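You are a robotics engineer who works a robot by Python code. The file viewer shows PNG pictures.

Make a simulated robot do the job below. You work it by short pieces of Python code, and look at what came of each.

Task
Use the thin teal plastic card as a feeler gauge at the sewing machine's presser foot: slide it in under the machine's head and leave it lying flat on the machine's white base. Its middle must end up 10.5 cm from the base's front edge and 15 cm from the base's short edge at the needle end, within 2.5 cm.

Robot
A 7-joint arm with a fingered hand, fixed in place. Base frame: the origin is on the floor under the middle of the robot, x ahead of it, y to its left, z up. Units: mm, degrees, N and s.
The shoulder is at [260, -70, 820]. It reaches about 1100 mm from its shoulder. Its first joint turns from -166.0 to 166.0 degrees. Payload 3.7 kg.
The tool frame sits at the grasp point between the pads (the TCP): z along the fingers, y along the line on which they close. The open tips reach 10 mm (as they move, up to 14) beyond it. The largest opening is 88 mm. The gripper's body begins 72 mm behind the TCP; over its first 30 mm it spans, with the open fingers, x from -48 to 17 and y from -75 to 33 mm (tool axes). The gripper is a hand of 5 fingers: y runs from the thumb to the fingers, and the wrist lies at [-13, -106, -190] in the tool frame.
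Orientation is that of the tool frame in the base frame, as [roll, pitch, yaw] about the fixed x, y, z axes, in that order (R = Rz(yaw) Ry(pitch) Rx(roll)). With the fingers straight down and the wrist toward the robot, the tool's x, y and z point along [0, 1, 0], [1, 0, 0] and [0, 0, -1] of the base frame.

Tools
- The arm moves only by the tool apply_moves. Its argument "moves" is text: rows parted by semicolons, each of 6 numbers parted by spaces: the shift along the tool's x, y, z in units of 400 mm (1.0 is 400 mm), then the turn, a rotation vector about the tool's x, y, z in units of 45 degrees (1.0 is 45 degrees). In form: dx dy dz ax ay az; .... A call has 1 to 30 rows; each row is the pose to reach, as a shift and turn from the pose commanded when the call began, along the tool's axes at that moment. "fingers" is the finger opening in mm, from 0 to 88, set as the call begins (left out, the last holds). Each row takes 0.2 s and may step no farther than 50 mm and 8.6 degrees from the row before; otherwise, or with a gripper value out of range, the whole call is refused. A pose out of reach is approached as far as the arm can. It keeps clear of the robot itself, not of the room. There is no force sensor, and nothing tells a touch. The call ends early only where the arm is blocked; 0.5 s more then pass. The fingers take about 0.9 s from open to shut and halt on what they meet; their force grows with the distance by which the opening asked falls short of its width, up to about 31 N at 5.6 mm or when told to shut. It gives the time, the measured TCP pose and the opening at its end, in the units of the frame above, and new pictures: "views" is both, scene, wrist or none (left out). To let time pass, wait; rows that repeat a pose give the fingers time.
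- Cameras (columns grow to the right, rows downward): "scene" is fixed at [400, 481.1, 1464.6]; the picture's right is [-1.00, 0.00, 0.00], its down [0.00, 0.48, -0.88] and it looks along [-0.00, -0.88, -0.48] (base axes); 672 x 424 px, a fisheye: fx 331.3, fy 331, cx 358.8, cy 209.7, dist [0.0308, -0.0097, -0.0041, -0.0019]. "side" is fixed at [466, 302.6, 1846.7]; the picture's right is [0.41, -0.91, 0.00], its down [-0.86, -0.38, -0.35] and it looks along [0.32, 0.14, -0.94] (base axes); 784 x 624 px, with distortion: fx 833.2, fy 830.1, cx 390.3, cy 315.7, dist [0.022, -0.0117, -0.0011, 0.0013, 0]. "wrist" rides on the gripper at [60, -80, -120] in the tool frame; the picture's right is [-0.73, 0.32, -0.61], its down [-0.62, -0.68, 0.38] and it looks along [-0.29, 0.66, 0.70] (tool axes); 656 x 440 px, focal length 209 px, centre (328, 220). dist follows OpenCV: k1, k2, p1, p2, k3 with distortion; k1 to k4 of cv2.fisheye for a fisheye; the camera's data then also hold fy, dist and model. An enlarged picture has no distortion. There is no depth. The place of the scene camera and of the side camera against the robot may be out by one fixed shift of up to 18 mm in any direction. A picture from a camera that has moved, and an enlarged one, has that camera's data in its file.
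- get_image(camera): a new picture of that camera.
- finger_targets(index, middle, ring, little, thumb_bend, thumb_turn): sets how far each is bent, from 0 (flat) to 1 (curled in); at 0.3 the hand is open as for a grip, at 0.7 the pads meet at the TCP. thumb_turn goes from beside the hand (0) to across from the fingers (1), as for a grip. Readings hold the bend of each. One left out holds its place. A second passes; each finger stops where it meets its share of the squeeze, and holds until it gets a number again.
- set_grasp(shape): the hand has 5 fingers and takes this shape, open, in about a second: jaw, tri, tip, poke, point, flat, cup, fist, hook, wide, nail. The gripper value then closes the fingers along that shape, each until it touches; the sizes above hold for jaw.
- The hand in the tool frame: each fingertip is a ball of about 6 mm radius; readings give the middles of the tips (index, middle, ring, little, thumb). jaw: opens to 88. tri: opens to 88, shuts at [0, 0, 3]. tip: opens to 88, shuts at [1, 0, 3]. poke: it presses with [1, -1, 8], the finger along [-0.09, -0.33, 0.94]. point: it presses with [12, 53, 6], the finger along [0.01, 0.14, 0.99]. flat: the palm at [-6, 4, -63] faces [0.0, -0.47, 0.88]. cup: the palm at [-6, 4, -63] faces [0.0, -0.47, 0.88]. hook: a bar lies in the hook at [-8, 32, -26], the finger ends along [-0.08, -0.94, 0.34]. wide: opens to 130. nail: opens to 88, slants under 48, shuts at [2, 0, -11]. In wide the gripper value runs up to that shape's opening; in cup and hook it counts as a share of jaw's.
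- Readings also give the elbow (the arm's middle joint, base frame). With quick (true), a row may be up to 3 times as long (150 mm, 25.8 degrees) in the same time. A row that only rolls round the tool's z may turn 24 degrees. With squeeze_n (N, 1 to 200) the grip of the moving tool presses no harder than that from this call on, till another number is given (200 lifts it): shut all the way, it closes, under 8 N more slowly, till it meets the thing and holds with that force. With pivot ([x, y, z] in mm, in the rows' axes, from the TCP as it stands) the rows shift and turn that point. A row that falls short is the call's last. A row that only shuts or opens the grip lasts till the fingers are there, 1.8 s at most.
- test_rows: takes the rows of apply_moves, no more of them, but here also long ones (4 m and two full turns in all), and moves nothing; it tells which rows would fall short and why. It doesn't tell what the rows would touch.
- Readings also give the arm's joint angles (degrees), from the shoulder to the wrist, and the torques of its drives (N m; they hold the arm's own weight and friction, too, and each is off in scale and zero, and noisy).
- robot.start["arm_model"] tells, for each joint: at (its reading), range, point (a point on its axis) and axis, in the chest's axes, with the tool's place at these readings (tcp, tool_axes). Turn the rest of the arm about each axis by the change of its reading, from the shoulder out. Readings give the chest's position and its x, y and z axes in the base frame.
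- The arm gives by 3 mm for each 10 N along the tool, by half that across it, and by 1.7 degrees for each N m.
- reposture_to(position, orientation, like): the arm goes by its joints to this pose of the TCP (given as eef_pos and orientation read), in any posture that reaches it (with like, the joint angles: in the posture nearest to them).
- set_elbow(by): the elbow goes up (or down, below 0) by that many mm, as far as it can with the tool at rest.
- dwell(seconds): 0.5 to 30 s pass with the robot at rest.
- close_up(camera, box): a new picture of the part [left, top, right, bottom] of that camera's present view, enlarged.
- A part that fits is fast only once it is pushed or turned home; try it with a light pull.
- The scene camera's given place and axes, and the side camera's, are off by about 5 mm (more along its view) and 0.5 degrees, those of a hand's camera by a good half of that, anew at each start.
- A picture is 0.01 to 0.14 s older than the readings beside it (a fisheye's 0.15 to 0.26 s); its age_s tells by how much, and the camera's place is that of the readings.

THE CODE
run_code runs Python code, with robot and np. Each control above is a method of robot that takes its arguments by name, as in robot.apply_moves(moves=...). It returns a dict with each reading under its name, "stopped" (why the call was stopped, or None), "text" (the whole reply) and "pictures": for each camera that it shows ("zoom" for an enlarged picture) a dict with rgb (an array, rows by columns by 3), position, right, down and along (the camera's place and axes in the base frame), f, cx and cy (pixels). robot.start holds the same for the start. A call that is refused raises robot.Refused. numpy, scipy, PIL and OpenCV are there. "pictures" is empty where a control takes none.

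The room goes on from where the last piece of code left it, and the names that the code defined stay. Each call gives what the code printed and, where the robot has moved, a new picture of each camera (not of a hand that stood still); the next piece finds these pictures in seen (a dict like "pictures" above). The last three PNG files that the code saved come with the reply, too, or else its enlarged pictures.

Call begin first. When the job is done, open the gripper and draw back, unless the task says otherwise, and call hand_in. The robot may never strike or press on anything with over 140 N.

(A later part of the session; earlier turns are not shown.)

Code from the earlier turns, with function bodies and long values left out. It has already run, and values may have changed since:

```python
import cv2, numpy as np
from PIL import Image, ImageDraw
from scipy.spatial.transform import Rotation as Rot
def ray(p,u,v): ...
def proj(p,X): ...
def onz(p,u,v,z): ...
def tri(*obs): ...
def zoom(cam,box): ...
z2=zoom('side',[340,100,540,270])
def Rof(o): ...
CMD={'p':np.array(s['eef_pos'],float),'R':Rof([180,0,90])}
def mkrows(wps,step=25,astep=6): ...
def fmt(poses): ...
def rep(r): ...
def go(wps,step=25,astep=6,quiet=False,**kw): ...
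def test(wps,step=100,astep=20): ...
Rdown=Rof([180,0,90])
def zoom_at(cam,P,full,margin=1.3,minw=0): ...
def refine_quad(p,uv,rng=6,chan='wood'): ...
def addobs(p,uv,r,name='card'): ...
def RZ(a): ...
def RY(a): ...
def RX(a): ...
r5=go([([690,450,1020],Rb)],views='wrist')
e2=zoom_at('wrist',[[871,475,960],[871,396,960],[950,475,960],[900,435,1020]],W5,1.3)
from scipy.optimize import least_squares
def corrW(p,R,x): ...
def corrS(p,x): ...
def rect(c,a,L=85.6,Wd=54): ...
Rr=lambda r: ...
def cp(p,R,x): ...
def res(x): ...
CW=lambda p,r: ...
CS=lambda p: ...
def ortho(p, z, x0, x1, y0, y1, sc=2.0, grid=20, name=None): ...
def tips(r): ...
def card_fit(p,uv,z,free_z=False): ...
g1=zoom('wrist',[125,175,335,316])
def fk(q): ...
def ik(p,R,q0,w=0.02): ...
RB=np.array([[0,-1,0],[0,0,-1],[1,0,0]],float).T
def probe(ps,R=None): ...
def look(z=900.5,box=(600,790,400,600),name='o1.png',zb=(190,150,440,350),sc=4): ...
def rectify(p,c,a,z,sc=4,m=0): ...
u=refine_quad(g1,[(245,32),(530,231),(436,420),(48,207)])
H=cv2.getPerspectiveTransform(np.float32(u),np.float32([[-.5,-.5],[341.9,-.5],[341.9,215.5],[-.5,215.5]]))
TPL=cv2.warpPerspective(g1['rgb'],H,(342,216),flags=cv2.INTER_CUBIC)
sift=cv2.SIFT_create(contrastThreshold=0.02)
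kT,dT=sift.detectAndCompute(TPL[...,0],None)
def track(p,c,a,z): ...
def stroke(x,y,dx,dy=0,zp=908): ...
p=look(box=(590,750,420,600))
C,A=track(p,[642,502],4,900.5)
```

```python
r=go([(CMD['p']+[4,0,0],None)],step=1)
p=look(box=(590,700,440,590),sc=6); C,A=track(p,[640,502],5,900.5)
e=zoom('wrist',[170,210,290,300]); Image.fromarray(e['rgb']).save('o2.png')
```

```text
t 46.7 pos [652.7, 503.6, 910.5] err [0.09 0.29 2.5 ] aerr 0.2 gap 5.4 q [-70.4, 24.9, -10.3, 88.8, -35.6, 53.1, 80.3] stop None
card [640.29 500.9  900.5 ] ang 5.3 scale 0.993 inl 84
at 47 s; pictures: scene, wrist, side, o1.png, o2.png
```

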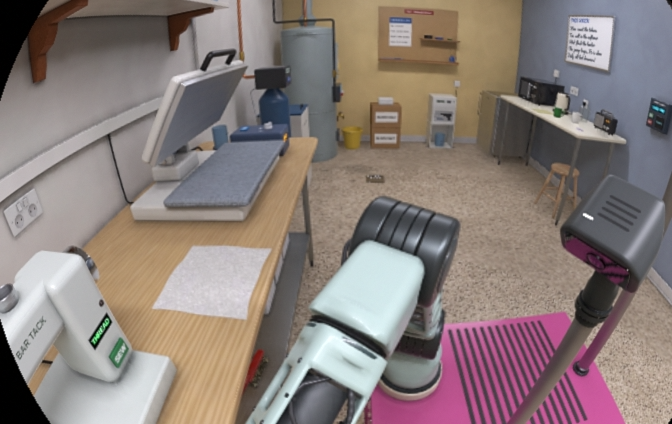

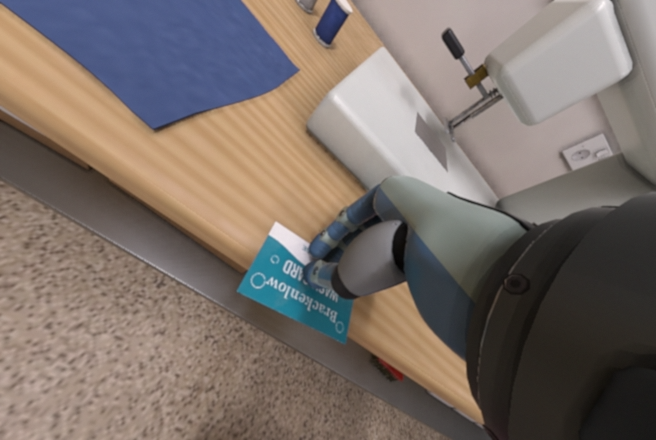

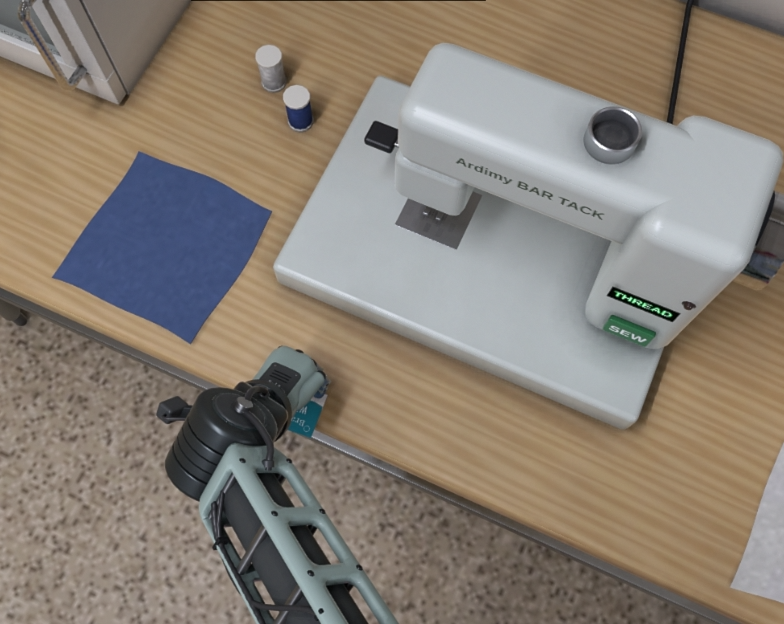

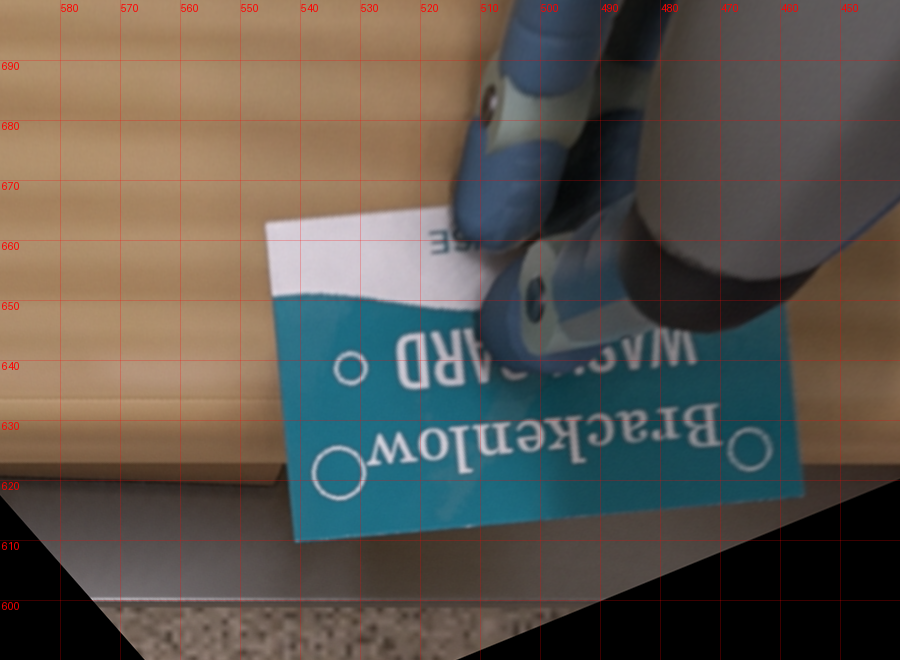

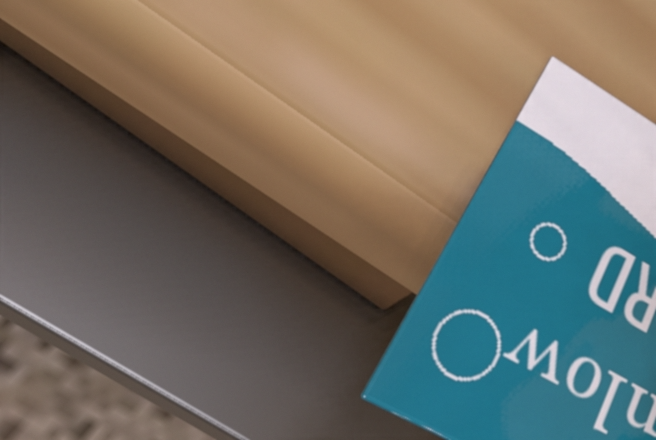

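```python
r=go([(CMD['p']+[0,0,6],None)],step=1,quiet=True)
r=go([(CMD['p']+[0,0,30],None)],step=8)
p=look(box=(590,700,440,590),sc=6,zb=(190,170,440,370)); C,A=track(p,[640,502],5,900.5)
```

```text
t 49.3 pos [652.1, 503.1, 944.3] err [-0.51 -0.21  0.3 ] aerr 0.0 gap 0.8 q [-69.9, 23.6, -9.6, 85.7, -34.4, 56.9, 77.4] stop None
card [641.13 502.55 900.5 ] ang 5.1 scale 0.996 inl 126
at 49 s; pictures: scene, wrist, side, o1.png
```

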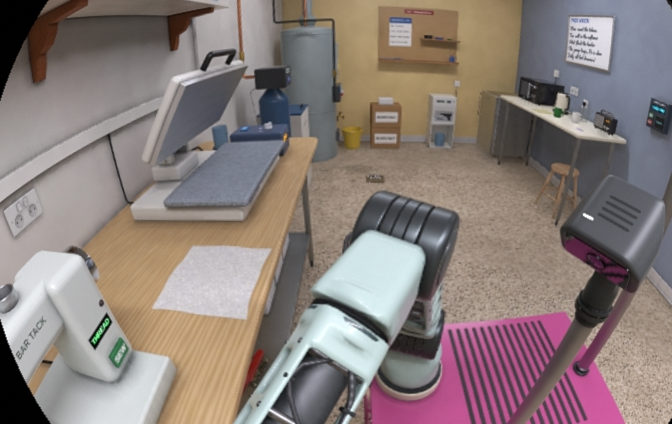

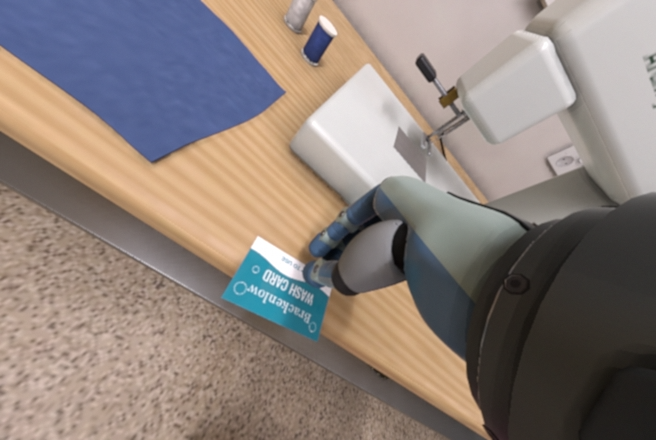

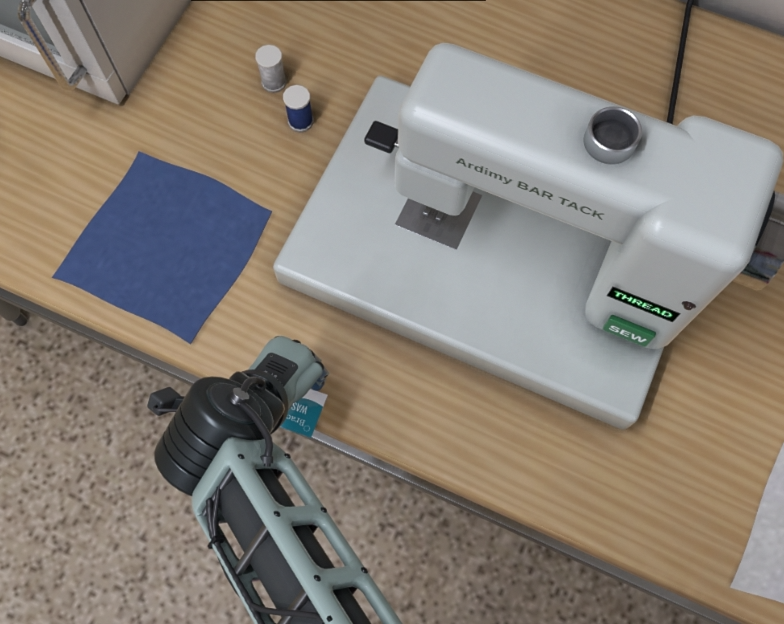

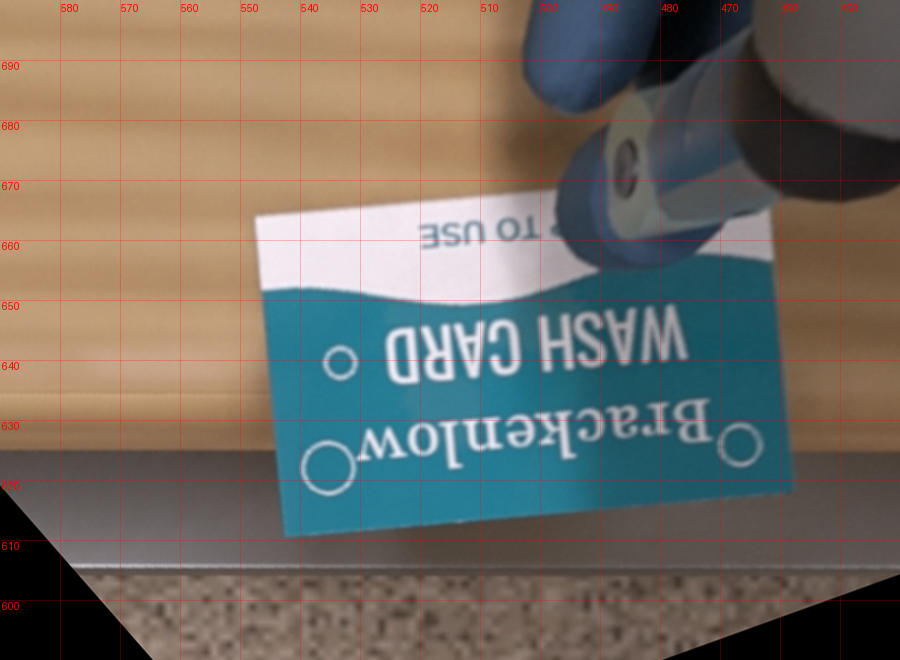

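```python
r=go([([560,500,1030],Rdown)],step=20,fingers=30)
ax=np.array([1,0,-1])/2**.5
Rm=lambda a:Rot.from_rotvec(ax*np.radians(a)).as_matrix()@Rdown
print(np.round(Rm(-180)-RB,3))
path=[([560,500,1030],Rm(-60)),([560,500,1030],Rm(-120)),([560,510,1000],RB)]
q=np.array(r['joint angles'])
for pp,RR in mkrows(path,100,20):
    q,e_=ik(pp,RR,q);print(q,round(e_,1),fk(q)[2][5],pp+RR@[60,-80,-120])
test(path)
```

```text
t 51.6 pos [560.4, 501.9, 1031.9] err [0.4 1.9 1.9] aerr 0.1 gap 26.8 q [-76.4, 17.0, -7.3, 83.3, -34.9, 69.4, 79.5] stop None
[[-0. -0.  0.]
 [-0.  0. -0.]
 [-0. -0. -0.]]
[-74.88  19.48  -4.94  79.97 -36.16  73.14  59.96] 0.0 [ 454.61  508.42 1220.38] [ 464.28  566.06 1134.28]
[-74.17  21.81  -2.7   77.08 -38.62  76.64  41.53] 0.0 [ 450.    528.47 1215.77] [ 448.05  564.14 1118.05]
[-73.92  23.63  -0.59  75.54 -41.83  79.09  23.84] 0.0 [ 440.82  545.08 1206.59] [ 433.26  554.49 1103.26]
[-73.92  24.74   1.44  75.58 -45.46  80.35   6.76] 0.0 [ 428.17  556.25 1193.94] [ 421.69  538.27 1091.69]
[-73.92  25.03   3.43  77.18 -49.21  80.41  -9.84] 0.0 [ 413.59  560.63 1179.35] [ 414.75  517.44 1084.75]
[-73.73  24.51   5.4   80.11 -52.81  79.4  -26.16] 0.0 [ 398.82  557.69 1164.59] [ 413.26  494.49 1083.26]
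[-73.28  23.96   7.33  84.32 -56.29  76.96 -41.57] 0.0 [ 385.66  551.11 1141.43] [ 417.41  475.55 1077.41]
[-72.39  22.93   9.23  88.87 -59.33  73.9  -57.28] 0.0 [ 375.69  538.77 1121.45] [ 426.7   459.96 1076.7 ]
[-71.01  21.57  11.06  93.33 -61.75  70.37 -73.65] 0.0 [ 370.12  522.54 1105.87] [ 440.  450. 1080.]
would fall short: row 9 (row 9: the arm would meet the robot's body; short by 2.0 mm and 84.0 degrees; another posture of the arm reaches the last pose)
fingertips at the last pose, as now bent (base frame): [[564.0, 506.0, 979.0], [564.0, 520.0, 979.0], [560.0, 534.0, 978.0], [550.0, 547.0, 977.0], [563.0, 511.0, 1022.0]]
at 52 s; pictures: scene, wrist, side
```

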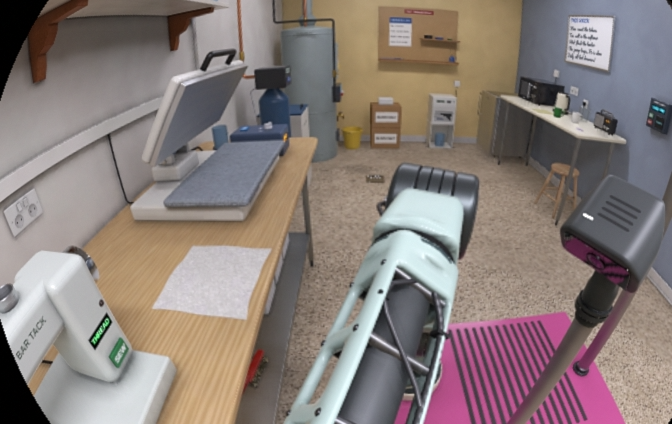

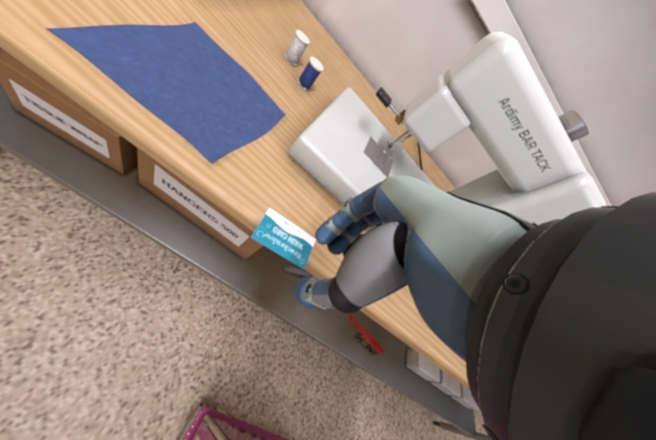

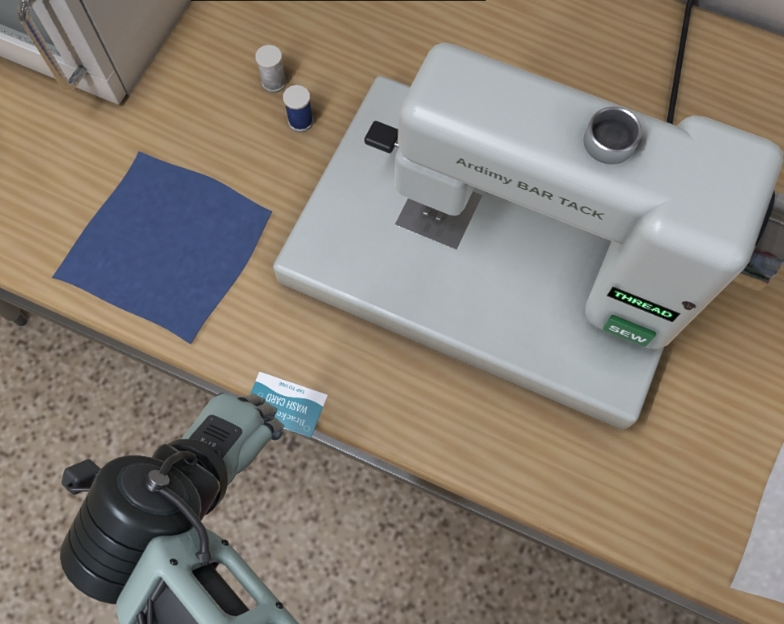

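```python
r=go(path[:2],astep=7)
test([([560,510,1000],RB),([560,525,901],RB),([620,525,901],RB)],50,8)
```

```text
t 55.6 pos [560.2, 500.9, 1031.8] err [0.2 0.9 1.8] aerr 0.1 gap 26.8 q [-73.1, 24.6, 6.5, 79.6, -53.0, 80.1, -26.2] stop None
every row is in reach
fingertips at the last pose, as now bent (base frame): [[624.0, 521.0, 880.0], [624.0, 535.0, 880.0], [620.0, 549.0, 879.0], [610.0, 562.0, 878.0], [623.0, 526.0, 923.0]]
at 56 s; pictures: scene, wrist, side
```

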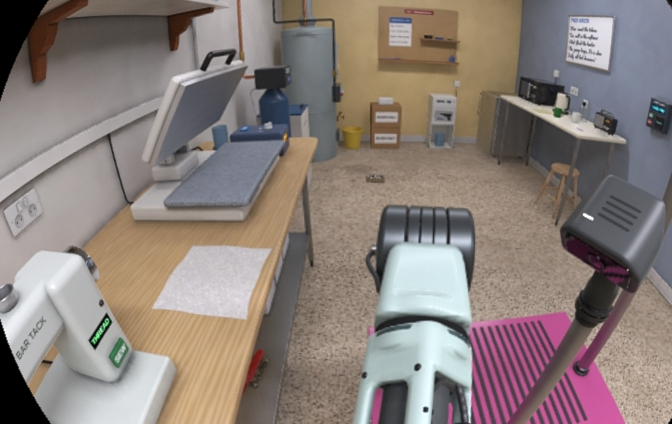

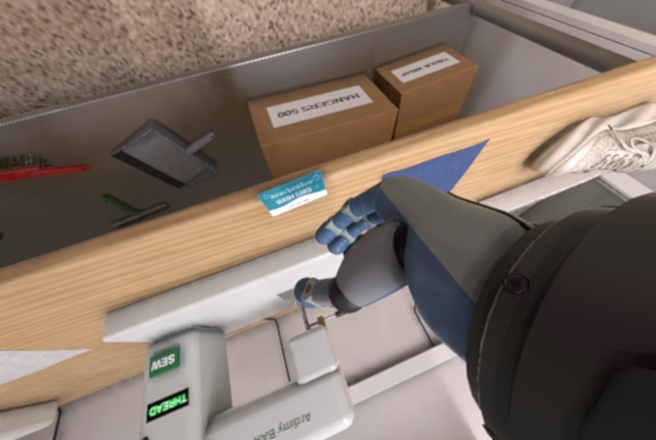

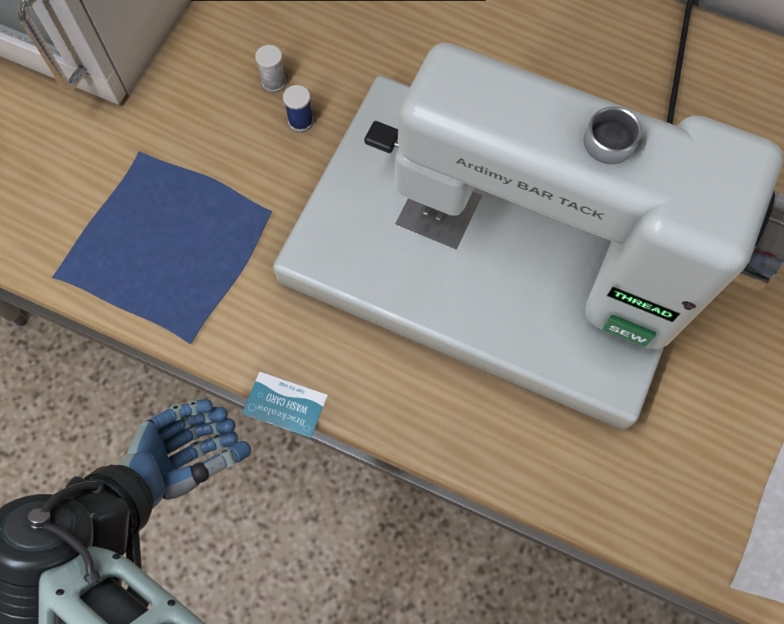

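```python
r=go([([560,510,1000],RB),([560,526,901],RB),([578,526,901],RB)],step=15,astep=6)
print(tips(r))
p=look(box=(570,700,440,590),sc=5,zb=(220,190,420,370)); C,A=track(p,[641,502],5,900.5)
k1=zoom('side',[200,350,340,470]); Image.fromarray(k1['rgb']).save('o2.png');Image.fromarray(p['rgb']).save('o3.png')
print(track(CS(k1),[641,502],5,900.5))
```

```text
t 59.9 pos [577.5, 527.2, 901.6] err [-0.5  1.2  0.6] aerr 0.2 gap 26.8 q [-71.3, 28.8, 9.4, 96.3, -66.5, 64.9, -64.2] stop None
[[582.04 521.38 880.09]
 [581.1  536.29 881.19]
 [577.94 550.4  880.2 ]
 [567.39 563.54 879.02]
 [580.54 526.99 923.99]]
card [635.2  499.61 900.5 ] ang 4.9 scale 0.974 inl 60
card [639.87 501.42 900.5 ] ang 4.9 scale 1.001 inl 171
(array([639.87, 501.42, 900.5 ]), np.float64(4.902884094962892))
at 60 s; pictures: scene, wrist, side, o1.png, o2.png, o3.png
```

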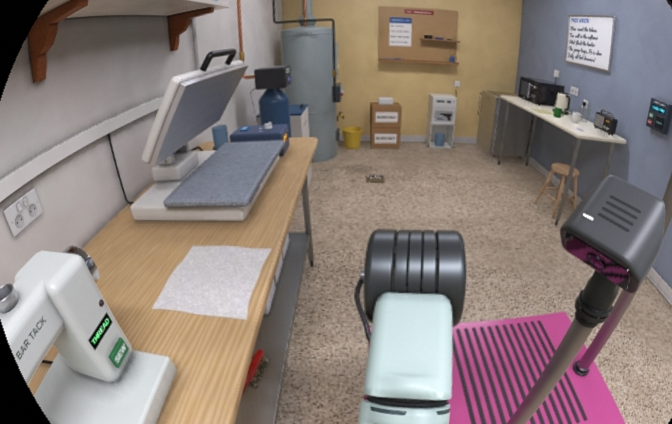

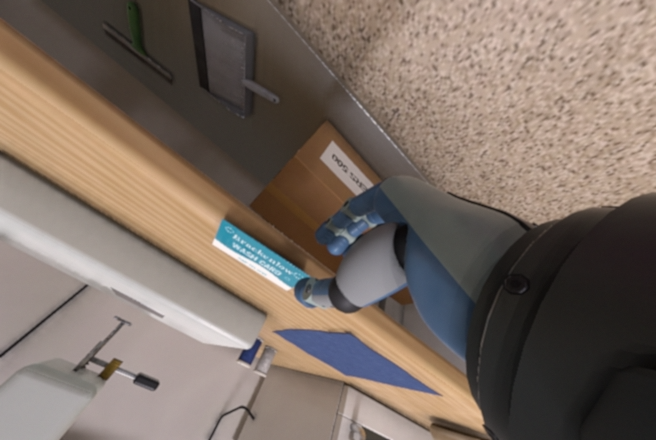

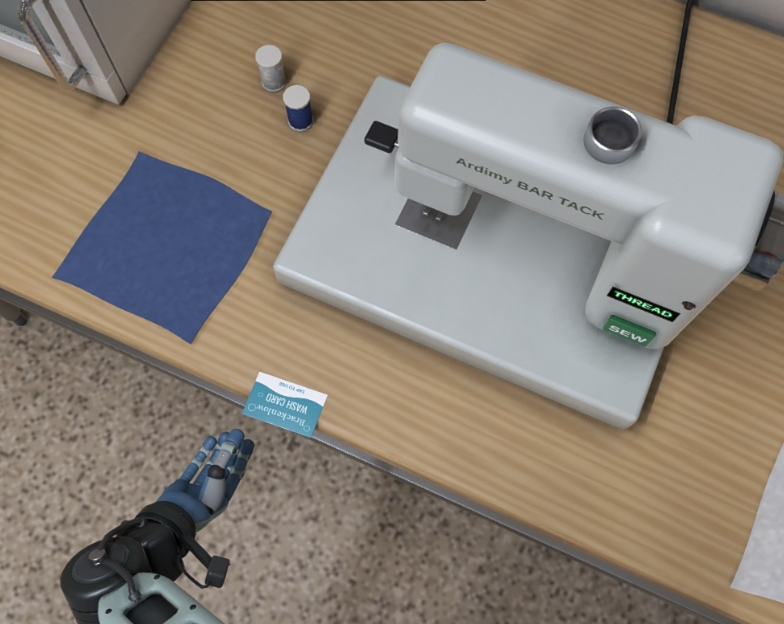

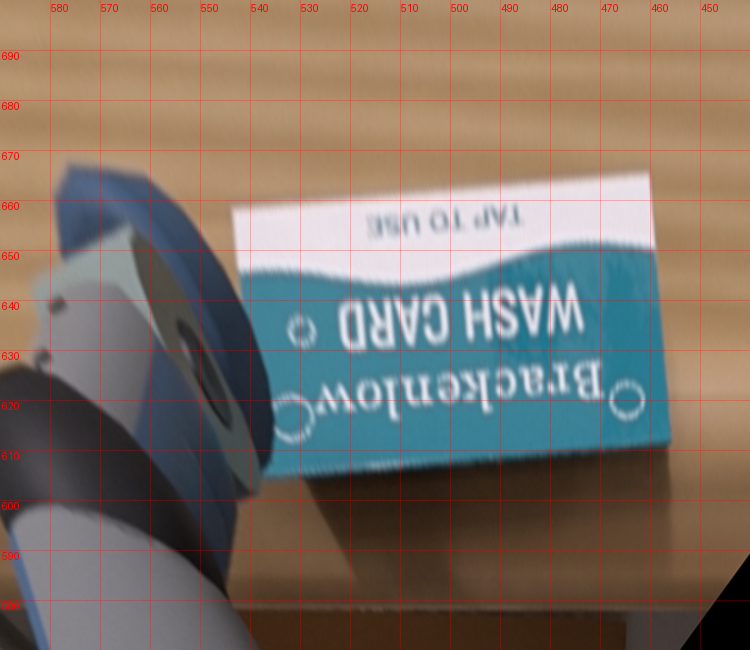

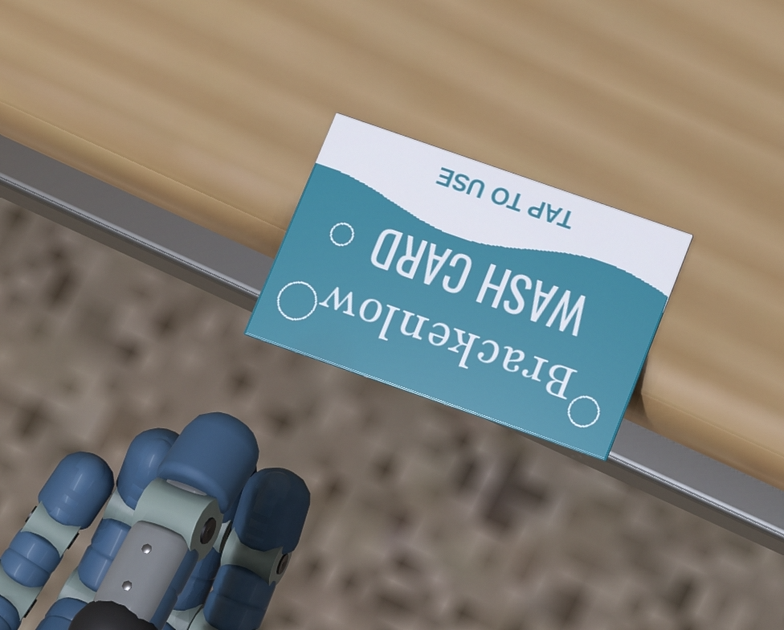

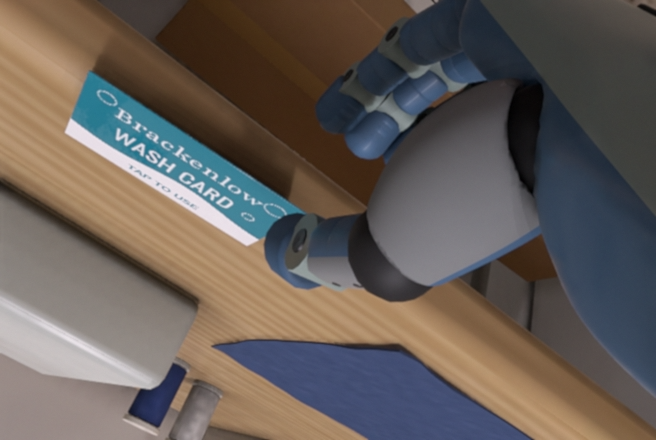

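```python
r=go([([590,526,901],RB)],step=6,fingers=20)
r=go([([619,526,901],RB)],step=4)
print(tips(r),r['joint torques'])
k1=zoom('side',[220,350,350,460]); k2=zoom('wrist',[250,200,390,320])
```

```text
t 60.6 pos [589.9, 526.6, 901.0] err [-0.1  0.6  0. ] aerr 0.3 gap 18.0 q [-70.4, 29.0, 9.2, 95.9, -66.7, 64.1, -65.0] stop None
t 62.4 pos [620.2, 527.7, 900.6] err [ 1.2  1.7 -0.4] aerr 0.1 gap 19.1 q [-68.4, 29.7, 8.5, 94.5, -67.2, 62.3, -66.8] stop None
[[623.07 523.09 885.19]
 [623.09 536.59 885.19]
 [620.31 551.2  884.  ]
 [609.83 563.42 882.02]
 [622.43 527.2  917.5 ]] [1.09, -38.49, 0.42, -8.19, -0.77, -0.02, 0.21]
at 62 s; pictures: scene, wrist, side, 105_zoom.png, 106_zoom.png
```

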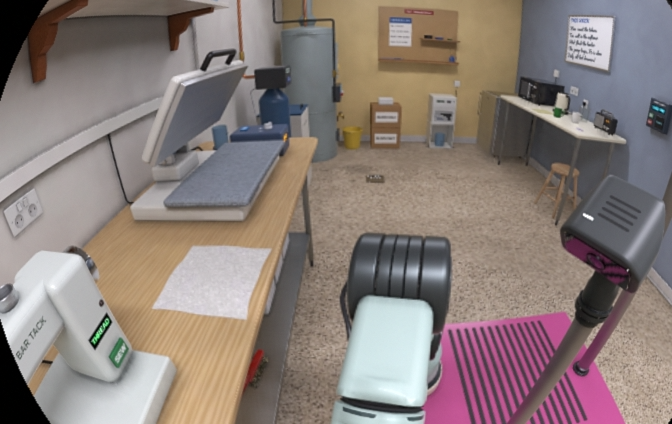

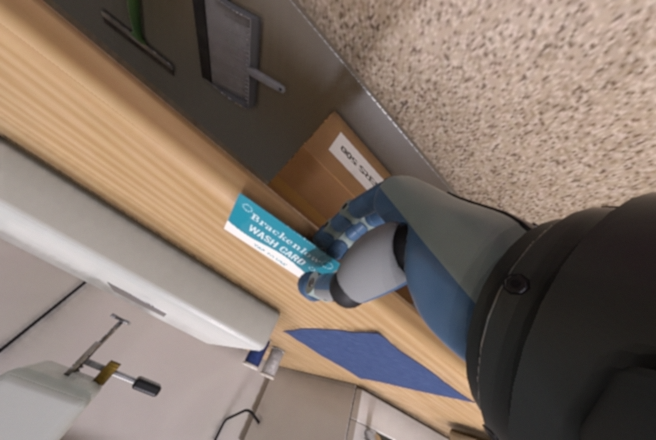

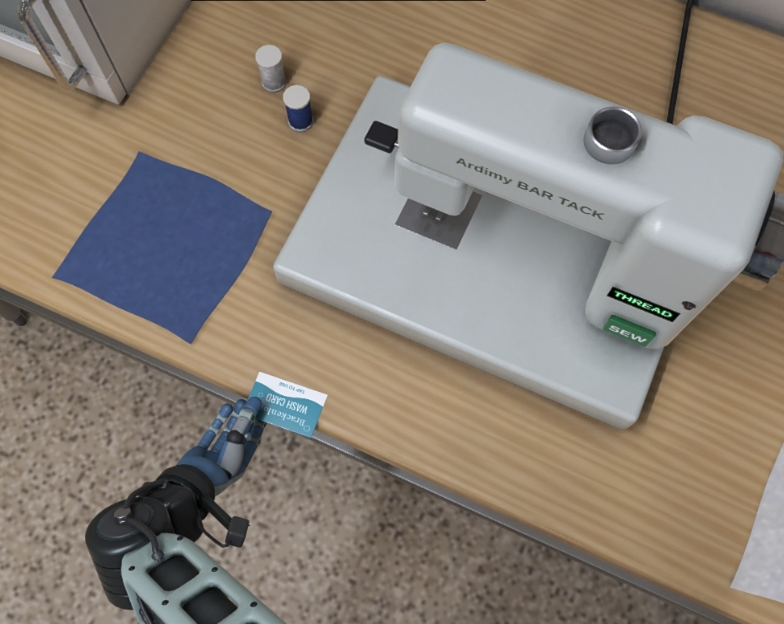

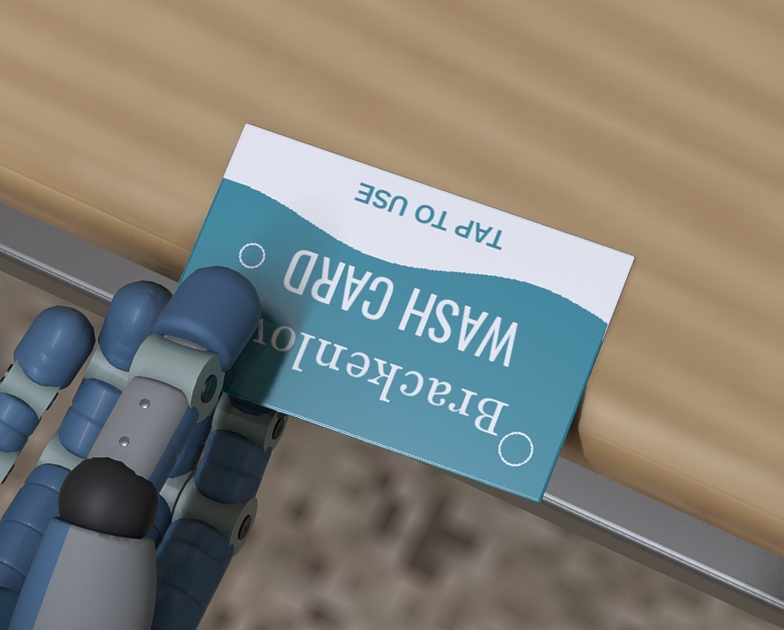

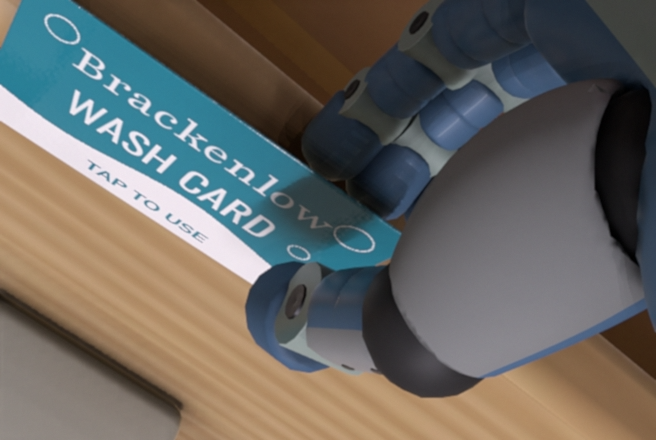

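```python
print(proj(CS(k1),tips(r)))
r=go([([619,524,901.5],RB)],step=2,quiet=True)
r=go([(CMD['p'],RB)]*2,fingers=8,squeeze_n=7)
print(tips(r))
k1=zoom('side',[220,350,350,460]); k2=zoom('wrist',[250,200,390,320])
```

```text
[[267.96 358.03]
 [209.74 331.7 ]
 [141.65 316.78]
 [ 67.23 340.56]
 [225.76 314.2 ]]
t 64.2 pos [618.4, 524.2, 900.9] err [-0.6  0.2 -0.6] aerr 0.2 gap 7.0 q [-68.3, 29.4, 8.5, 95.1, -67.3, 62.1, -66.6] stop None
[[621.86 519.01 890.98]
 [621.31 533.01 891.31]
 [619.36 546.72 890.44]
 [609.21 560.45 888.98]
 [621.62 524.27 910.49]]
at 64 s; pictures: scene, wrist, side, 110_zoom.png, 111_zoom.png
```

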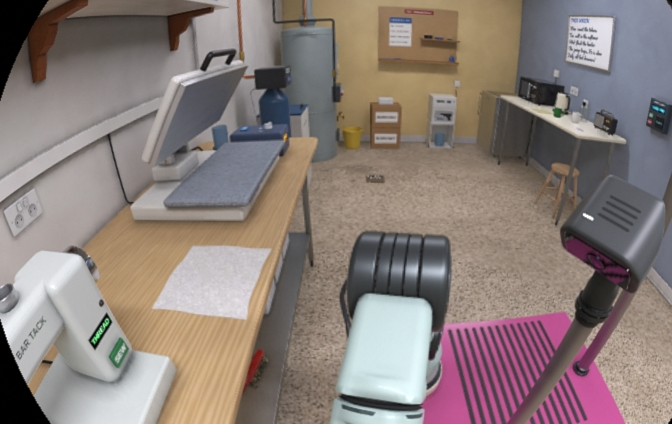

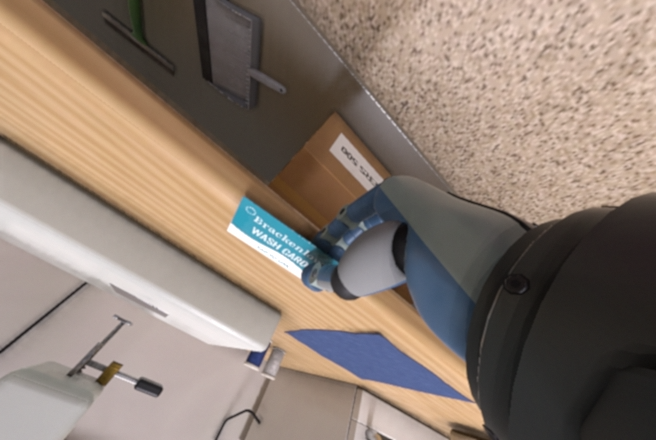

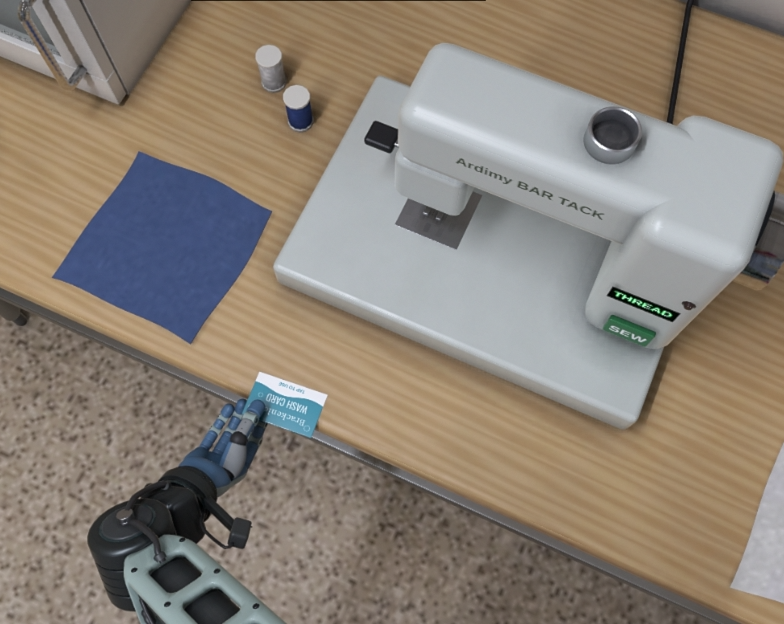

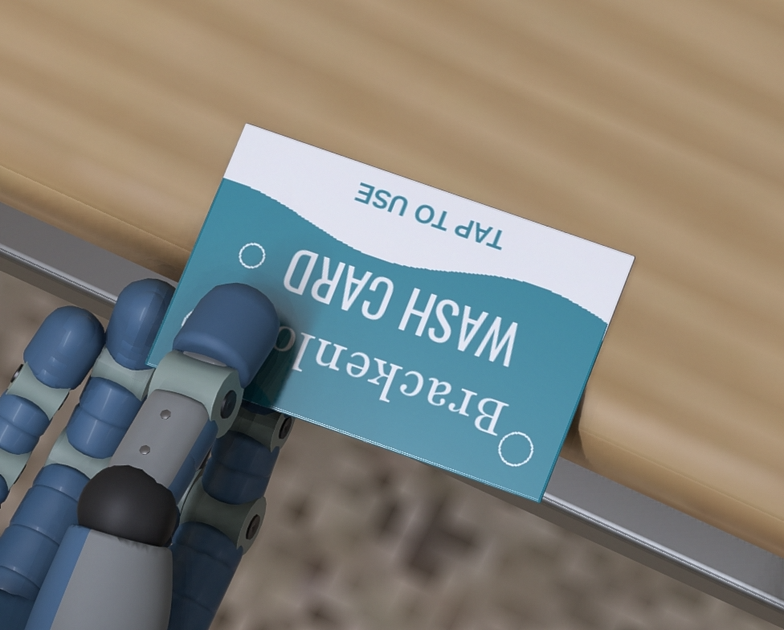

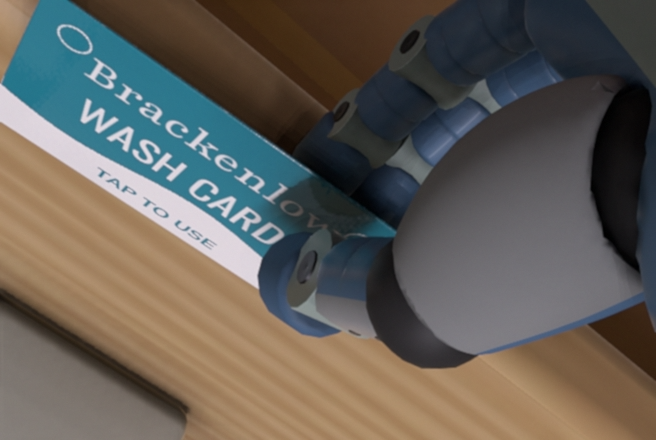

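```python
r=go([(CMD['p'],RB)]*4,fingers=0,squeeze_n=7)
print(r['fingertips'])
k1=zoom('side',[220,350,350,460]); k2=zoom('wrist',[210,180,390,320])
```

```text
t 65.5 pos [618.4, 524.2, 900.9] err [-0.6  0.2 -0.6] aerr 0.2 gap 0.0 q [-68.3, 29.4, 8.5, 95.1, -67.3, 62.1, -66.6] stop None
[[5.4, 4.2, 4.5], [-9.5, 5.4, 4.3], [-23.2, -1.2, 0.9], [-36.8, 1.2, -10.9], [-0.3, -4.6, 2.3]]
at 66 s; pictures: scene, wrist, side, 114_zoom.png, 115_zoom.png
```

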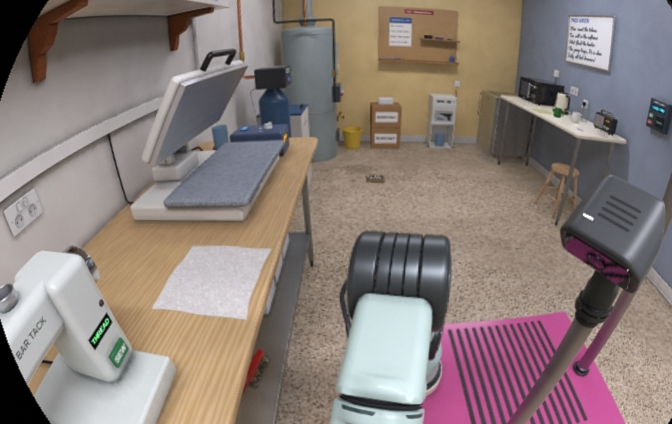

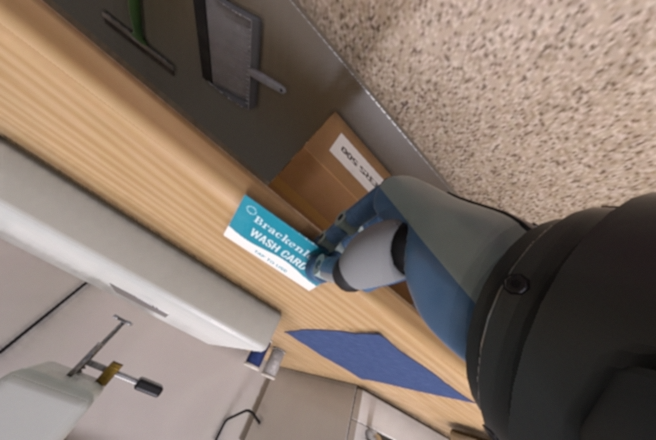

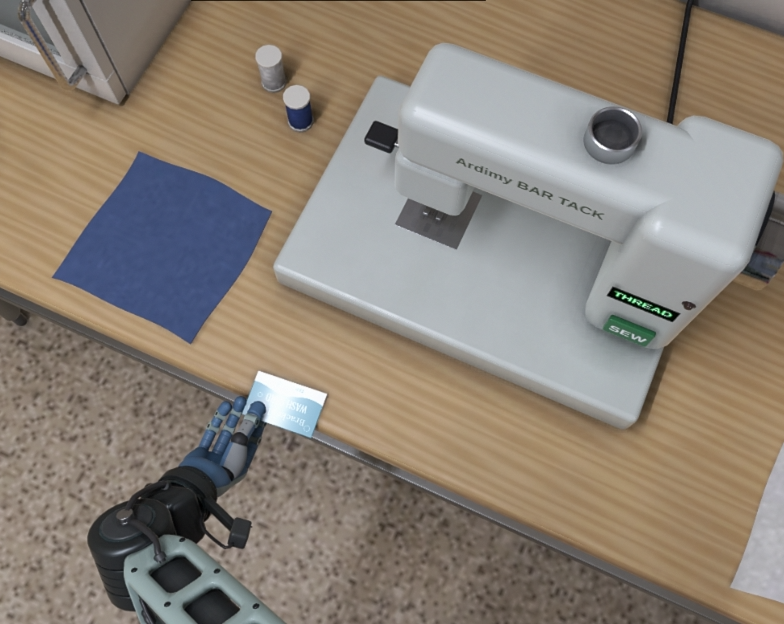

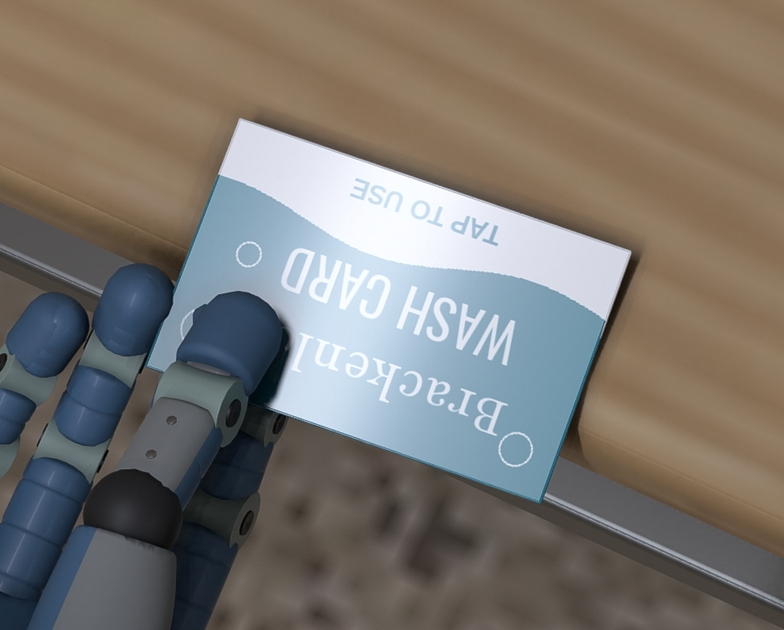

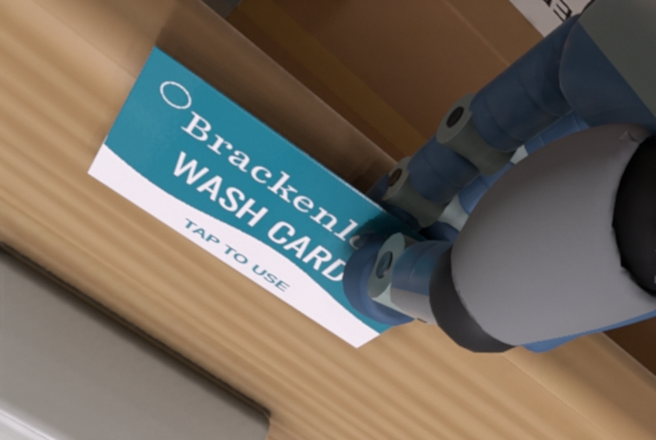

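```python
r=go([([619,524,915],RB)],step=3,quiet=True)
r=go([([619,524,950],RB),([680,500,975],RB)],step=10)
print(r['fingertips'])
k1=zoom('side',[230,290,390,420]); k2=zoom('wrist',[210,180,390,320])
```

```text
t 69.6 pos [679.6, 501.0, 974.1] err [-0.4  1.  -0.9] aerr 0.2 gap 0.0 q [-62.3, 25.4, 8.5, 90.5, -64.1, 61.0, -78.3] stop None
[[5.2, 3.6, 4.6], [-7.3, 5.4, 3.3], [-23.2, -1.2, 0.9], [-36.8, 1.2, -10.9], [-0.5, -5.7, 3.5]]
at 70 s; pictures: scene, wrist, side, 119_zoom.png, 120_zoom.png
```

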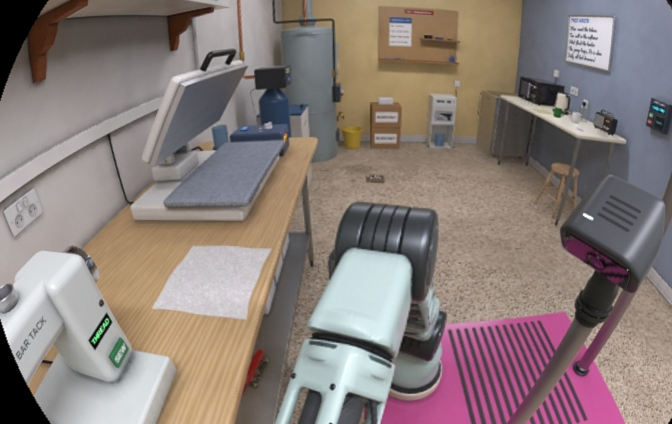

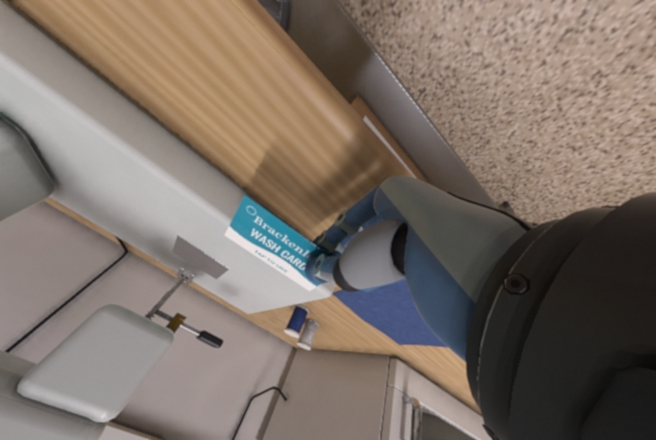

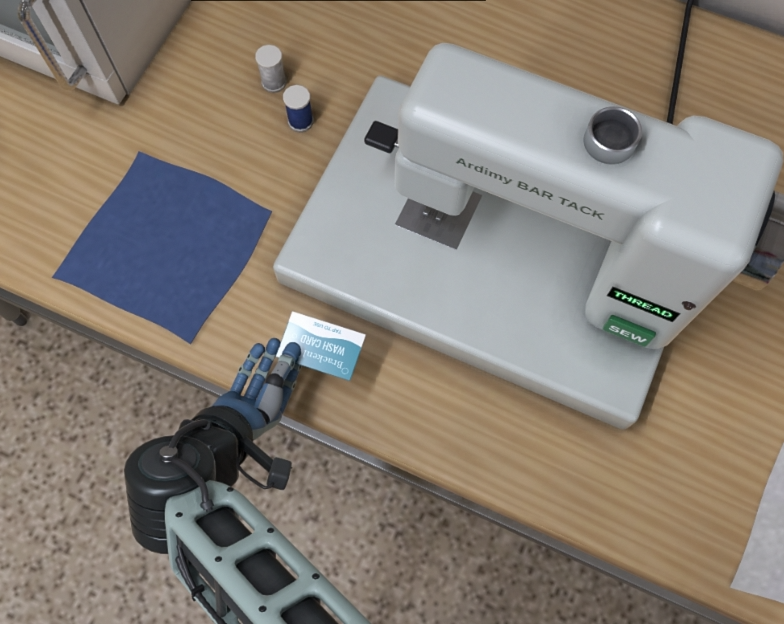

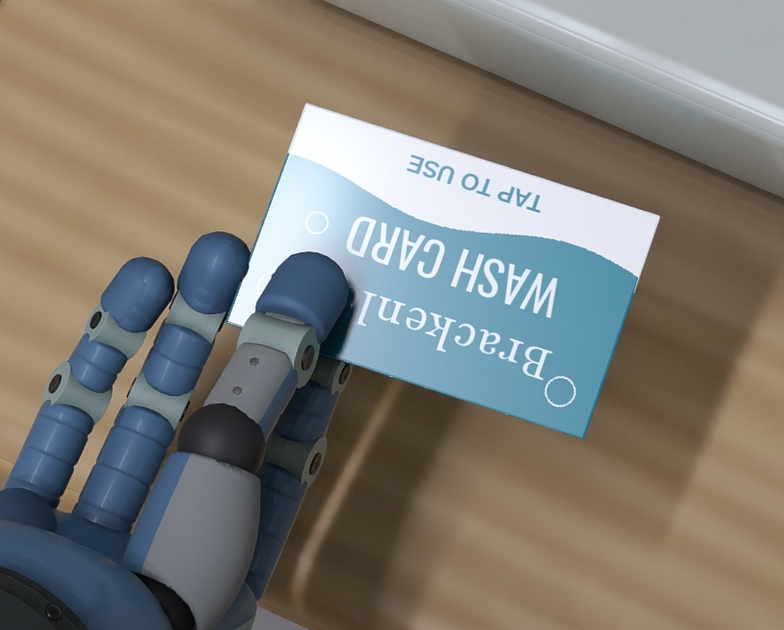

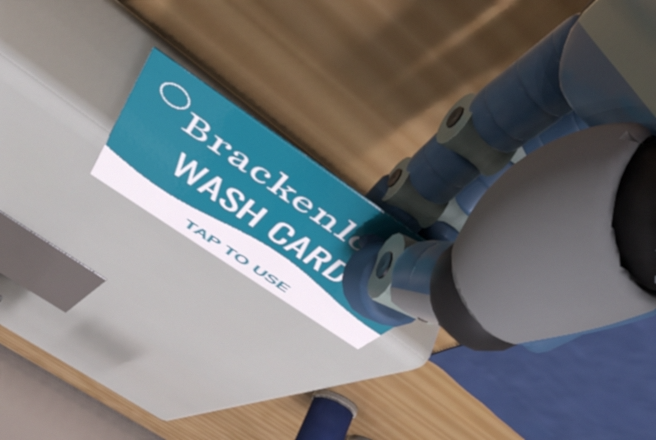

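```python
def pose_fit(obs,c0,rv0):
    L=rect([0,0,0],0)
    def f(x):
        P=L@Rot.from_rotvec(x[3:6]).as_matrix().T+x[:3]; out=[]
        for j,(p,idx,uv) in enumerate(obs):
            d=np.linalg.norm(P.mean(0)-p['position'])
            sh=x[6:9] if j>0 else 0
            out.extend(((proj(p,P[idx]+sh)-np.array(uv))*d/p['f']/.25).ravel())
        out.extend(x[6:9]/1.5)
        return np.array(out)
    so=least_squares(f,np.r_[c0,rv0,0,0,0]); return so.x[:3],Rot.from_rotvec(so.x[3:6]).as_matrix(),so.x[6:9],np.abs(so.fun).max()
pw=CW(k2,r);ps=CS(k1)
c,Rc,sh,mx=pose_fit([(pw,[0,1,2],[(358,349),(91,174),(152,46)]),(ps,[0,1,2,3],[(306,103),(660,216),(584,438),(228,322)])],[700,480,977],[0,0,0])
print(c,Rot.from_matrix(Rc).as_euler('xyz',degrees=True),sh,mx)
ct=Rr(r).T@(c-r['eef_pos']); Rct=Rr(r).T@Rc; print(ct,Rct)
print(rect([0,0,0],0)@Rc.T+c)
print('plate fl',tri((pw,104,281),(CS(z2),224,461),(CW(e2,r5),192,289)), tri((pw,104,281),(CS(z2),224,461)))
print('plate bl',tri((pw,66,311),(CW(e2,r5),168,59)))
```

```text
[701.98 478.62 975.36] [ 1.31 -6.54  6.04] [-0.01  0.13 -0.48] 1.0121124499343426
[22.34 -1.38 22.41] [[-0.11 -0.99  0.03]
 [-0.12 -0.02 -0.99]
 [ 0.99 -0.11 -0.11]]
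[[724.04 523.98 979.41]
 [733.27 438.9  977.47]
 [679.92 433.25 971.32]
 [670.69 518.33 973.26]]
plate fl (array([881.27, 470.57, 950.69]), array([1.39, 0.59, 1.77])) (array([880.81, 469.8 , 952.11]), array([0.06, 0.06]))
plate bl (array([959.71, 470.82, 950.32]), array([1.19, 1.19]))
at 70 s; pictures: none, as the robot has not moved
```

```python
Rp=RY(0.5)@RZ(41)@Rct.T
cdes=np.array([787,430,951.])
Pp=cdes-Rp@ct
print(Pp,Rp); print(Pp+np.array(r['fingertips'])@Rp.T)
path=[([700,440,980],Rp),(Pp+[0,0,25],Rp),(Pp+[0,0,10],Rp)]
test(path+[(Pp,Rp)],50,8)
q,e_=ik(Pp,Rp,np.array(r['joint angles']));print(q,fk(q)[2][[3,5]],Pp+Rp@[60,-80,-120])
r=go(path,step=10,astep=4)
print(tips(r))
k1=zoom('side',[300,240,460,370]); k2=zoom('wrist',[190,160,400,320])
```

```text
[755.82 435.53 951.72] [[ 0.57 -0.08  0.82]
 [-0.82 -0.09  0.57]
 [ 0.03 -0.99 -0.12]]
[[762.24 433.53 947.74]
 [753.88 442.88 945.76]
 [743.38 455.17 952.15]
 [725.78 459.43 950.82]
 [758.86 438.44 956.94]]
every row is in reach
fingertips at the last pose, as now bent (base frame): [[761.0, 434.0, 947.0], [753.0, 444.0, 946.0], [743.0, 456.0, 952.0], [726.0, 459.0, 951.0], [759.0, 438.0, 957.0]]
[ -34.98   16.24   18.76  105.83  -53.94   22.09 -120.23] [[ 389.64   38.67 1257.17]
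 [ 602.49  348.29 1079.41]] [ 698.89  325.91 1047.35]
t 73.5 pos [756.6, 437.0, 961.6] err [ 0.78  1.47 -0.12] aerr 0.2 gap 0.0 q [-38.3, 15.5, 15.1, 104.5, -48.3, 22.7, -125.4] stop None
[[761.46 435.31 956.1 ]
 [753.75 444.73 957.17]
 [744.17 456.64 961.99]
 [726.56 460.9  960.68]
 [758.73 437.43 966.21]]
at 73 s; pictures: scene, wrist, side, 124_zoom.png, 125_zoom.png
```

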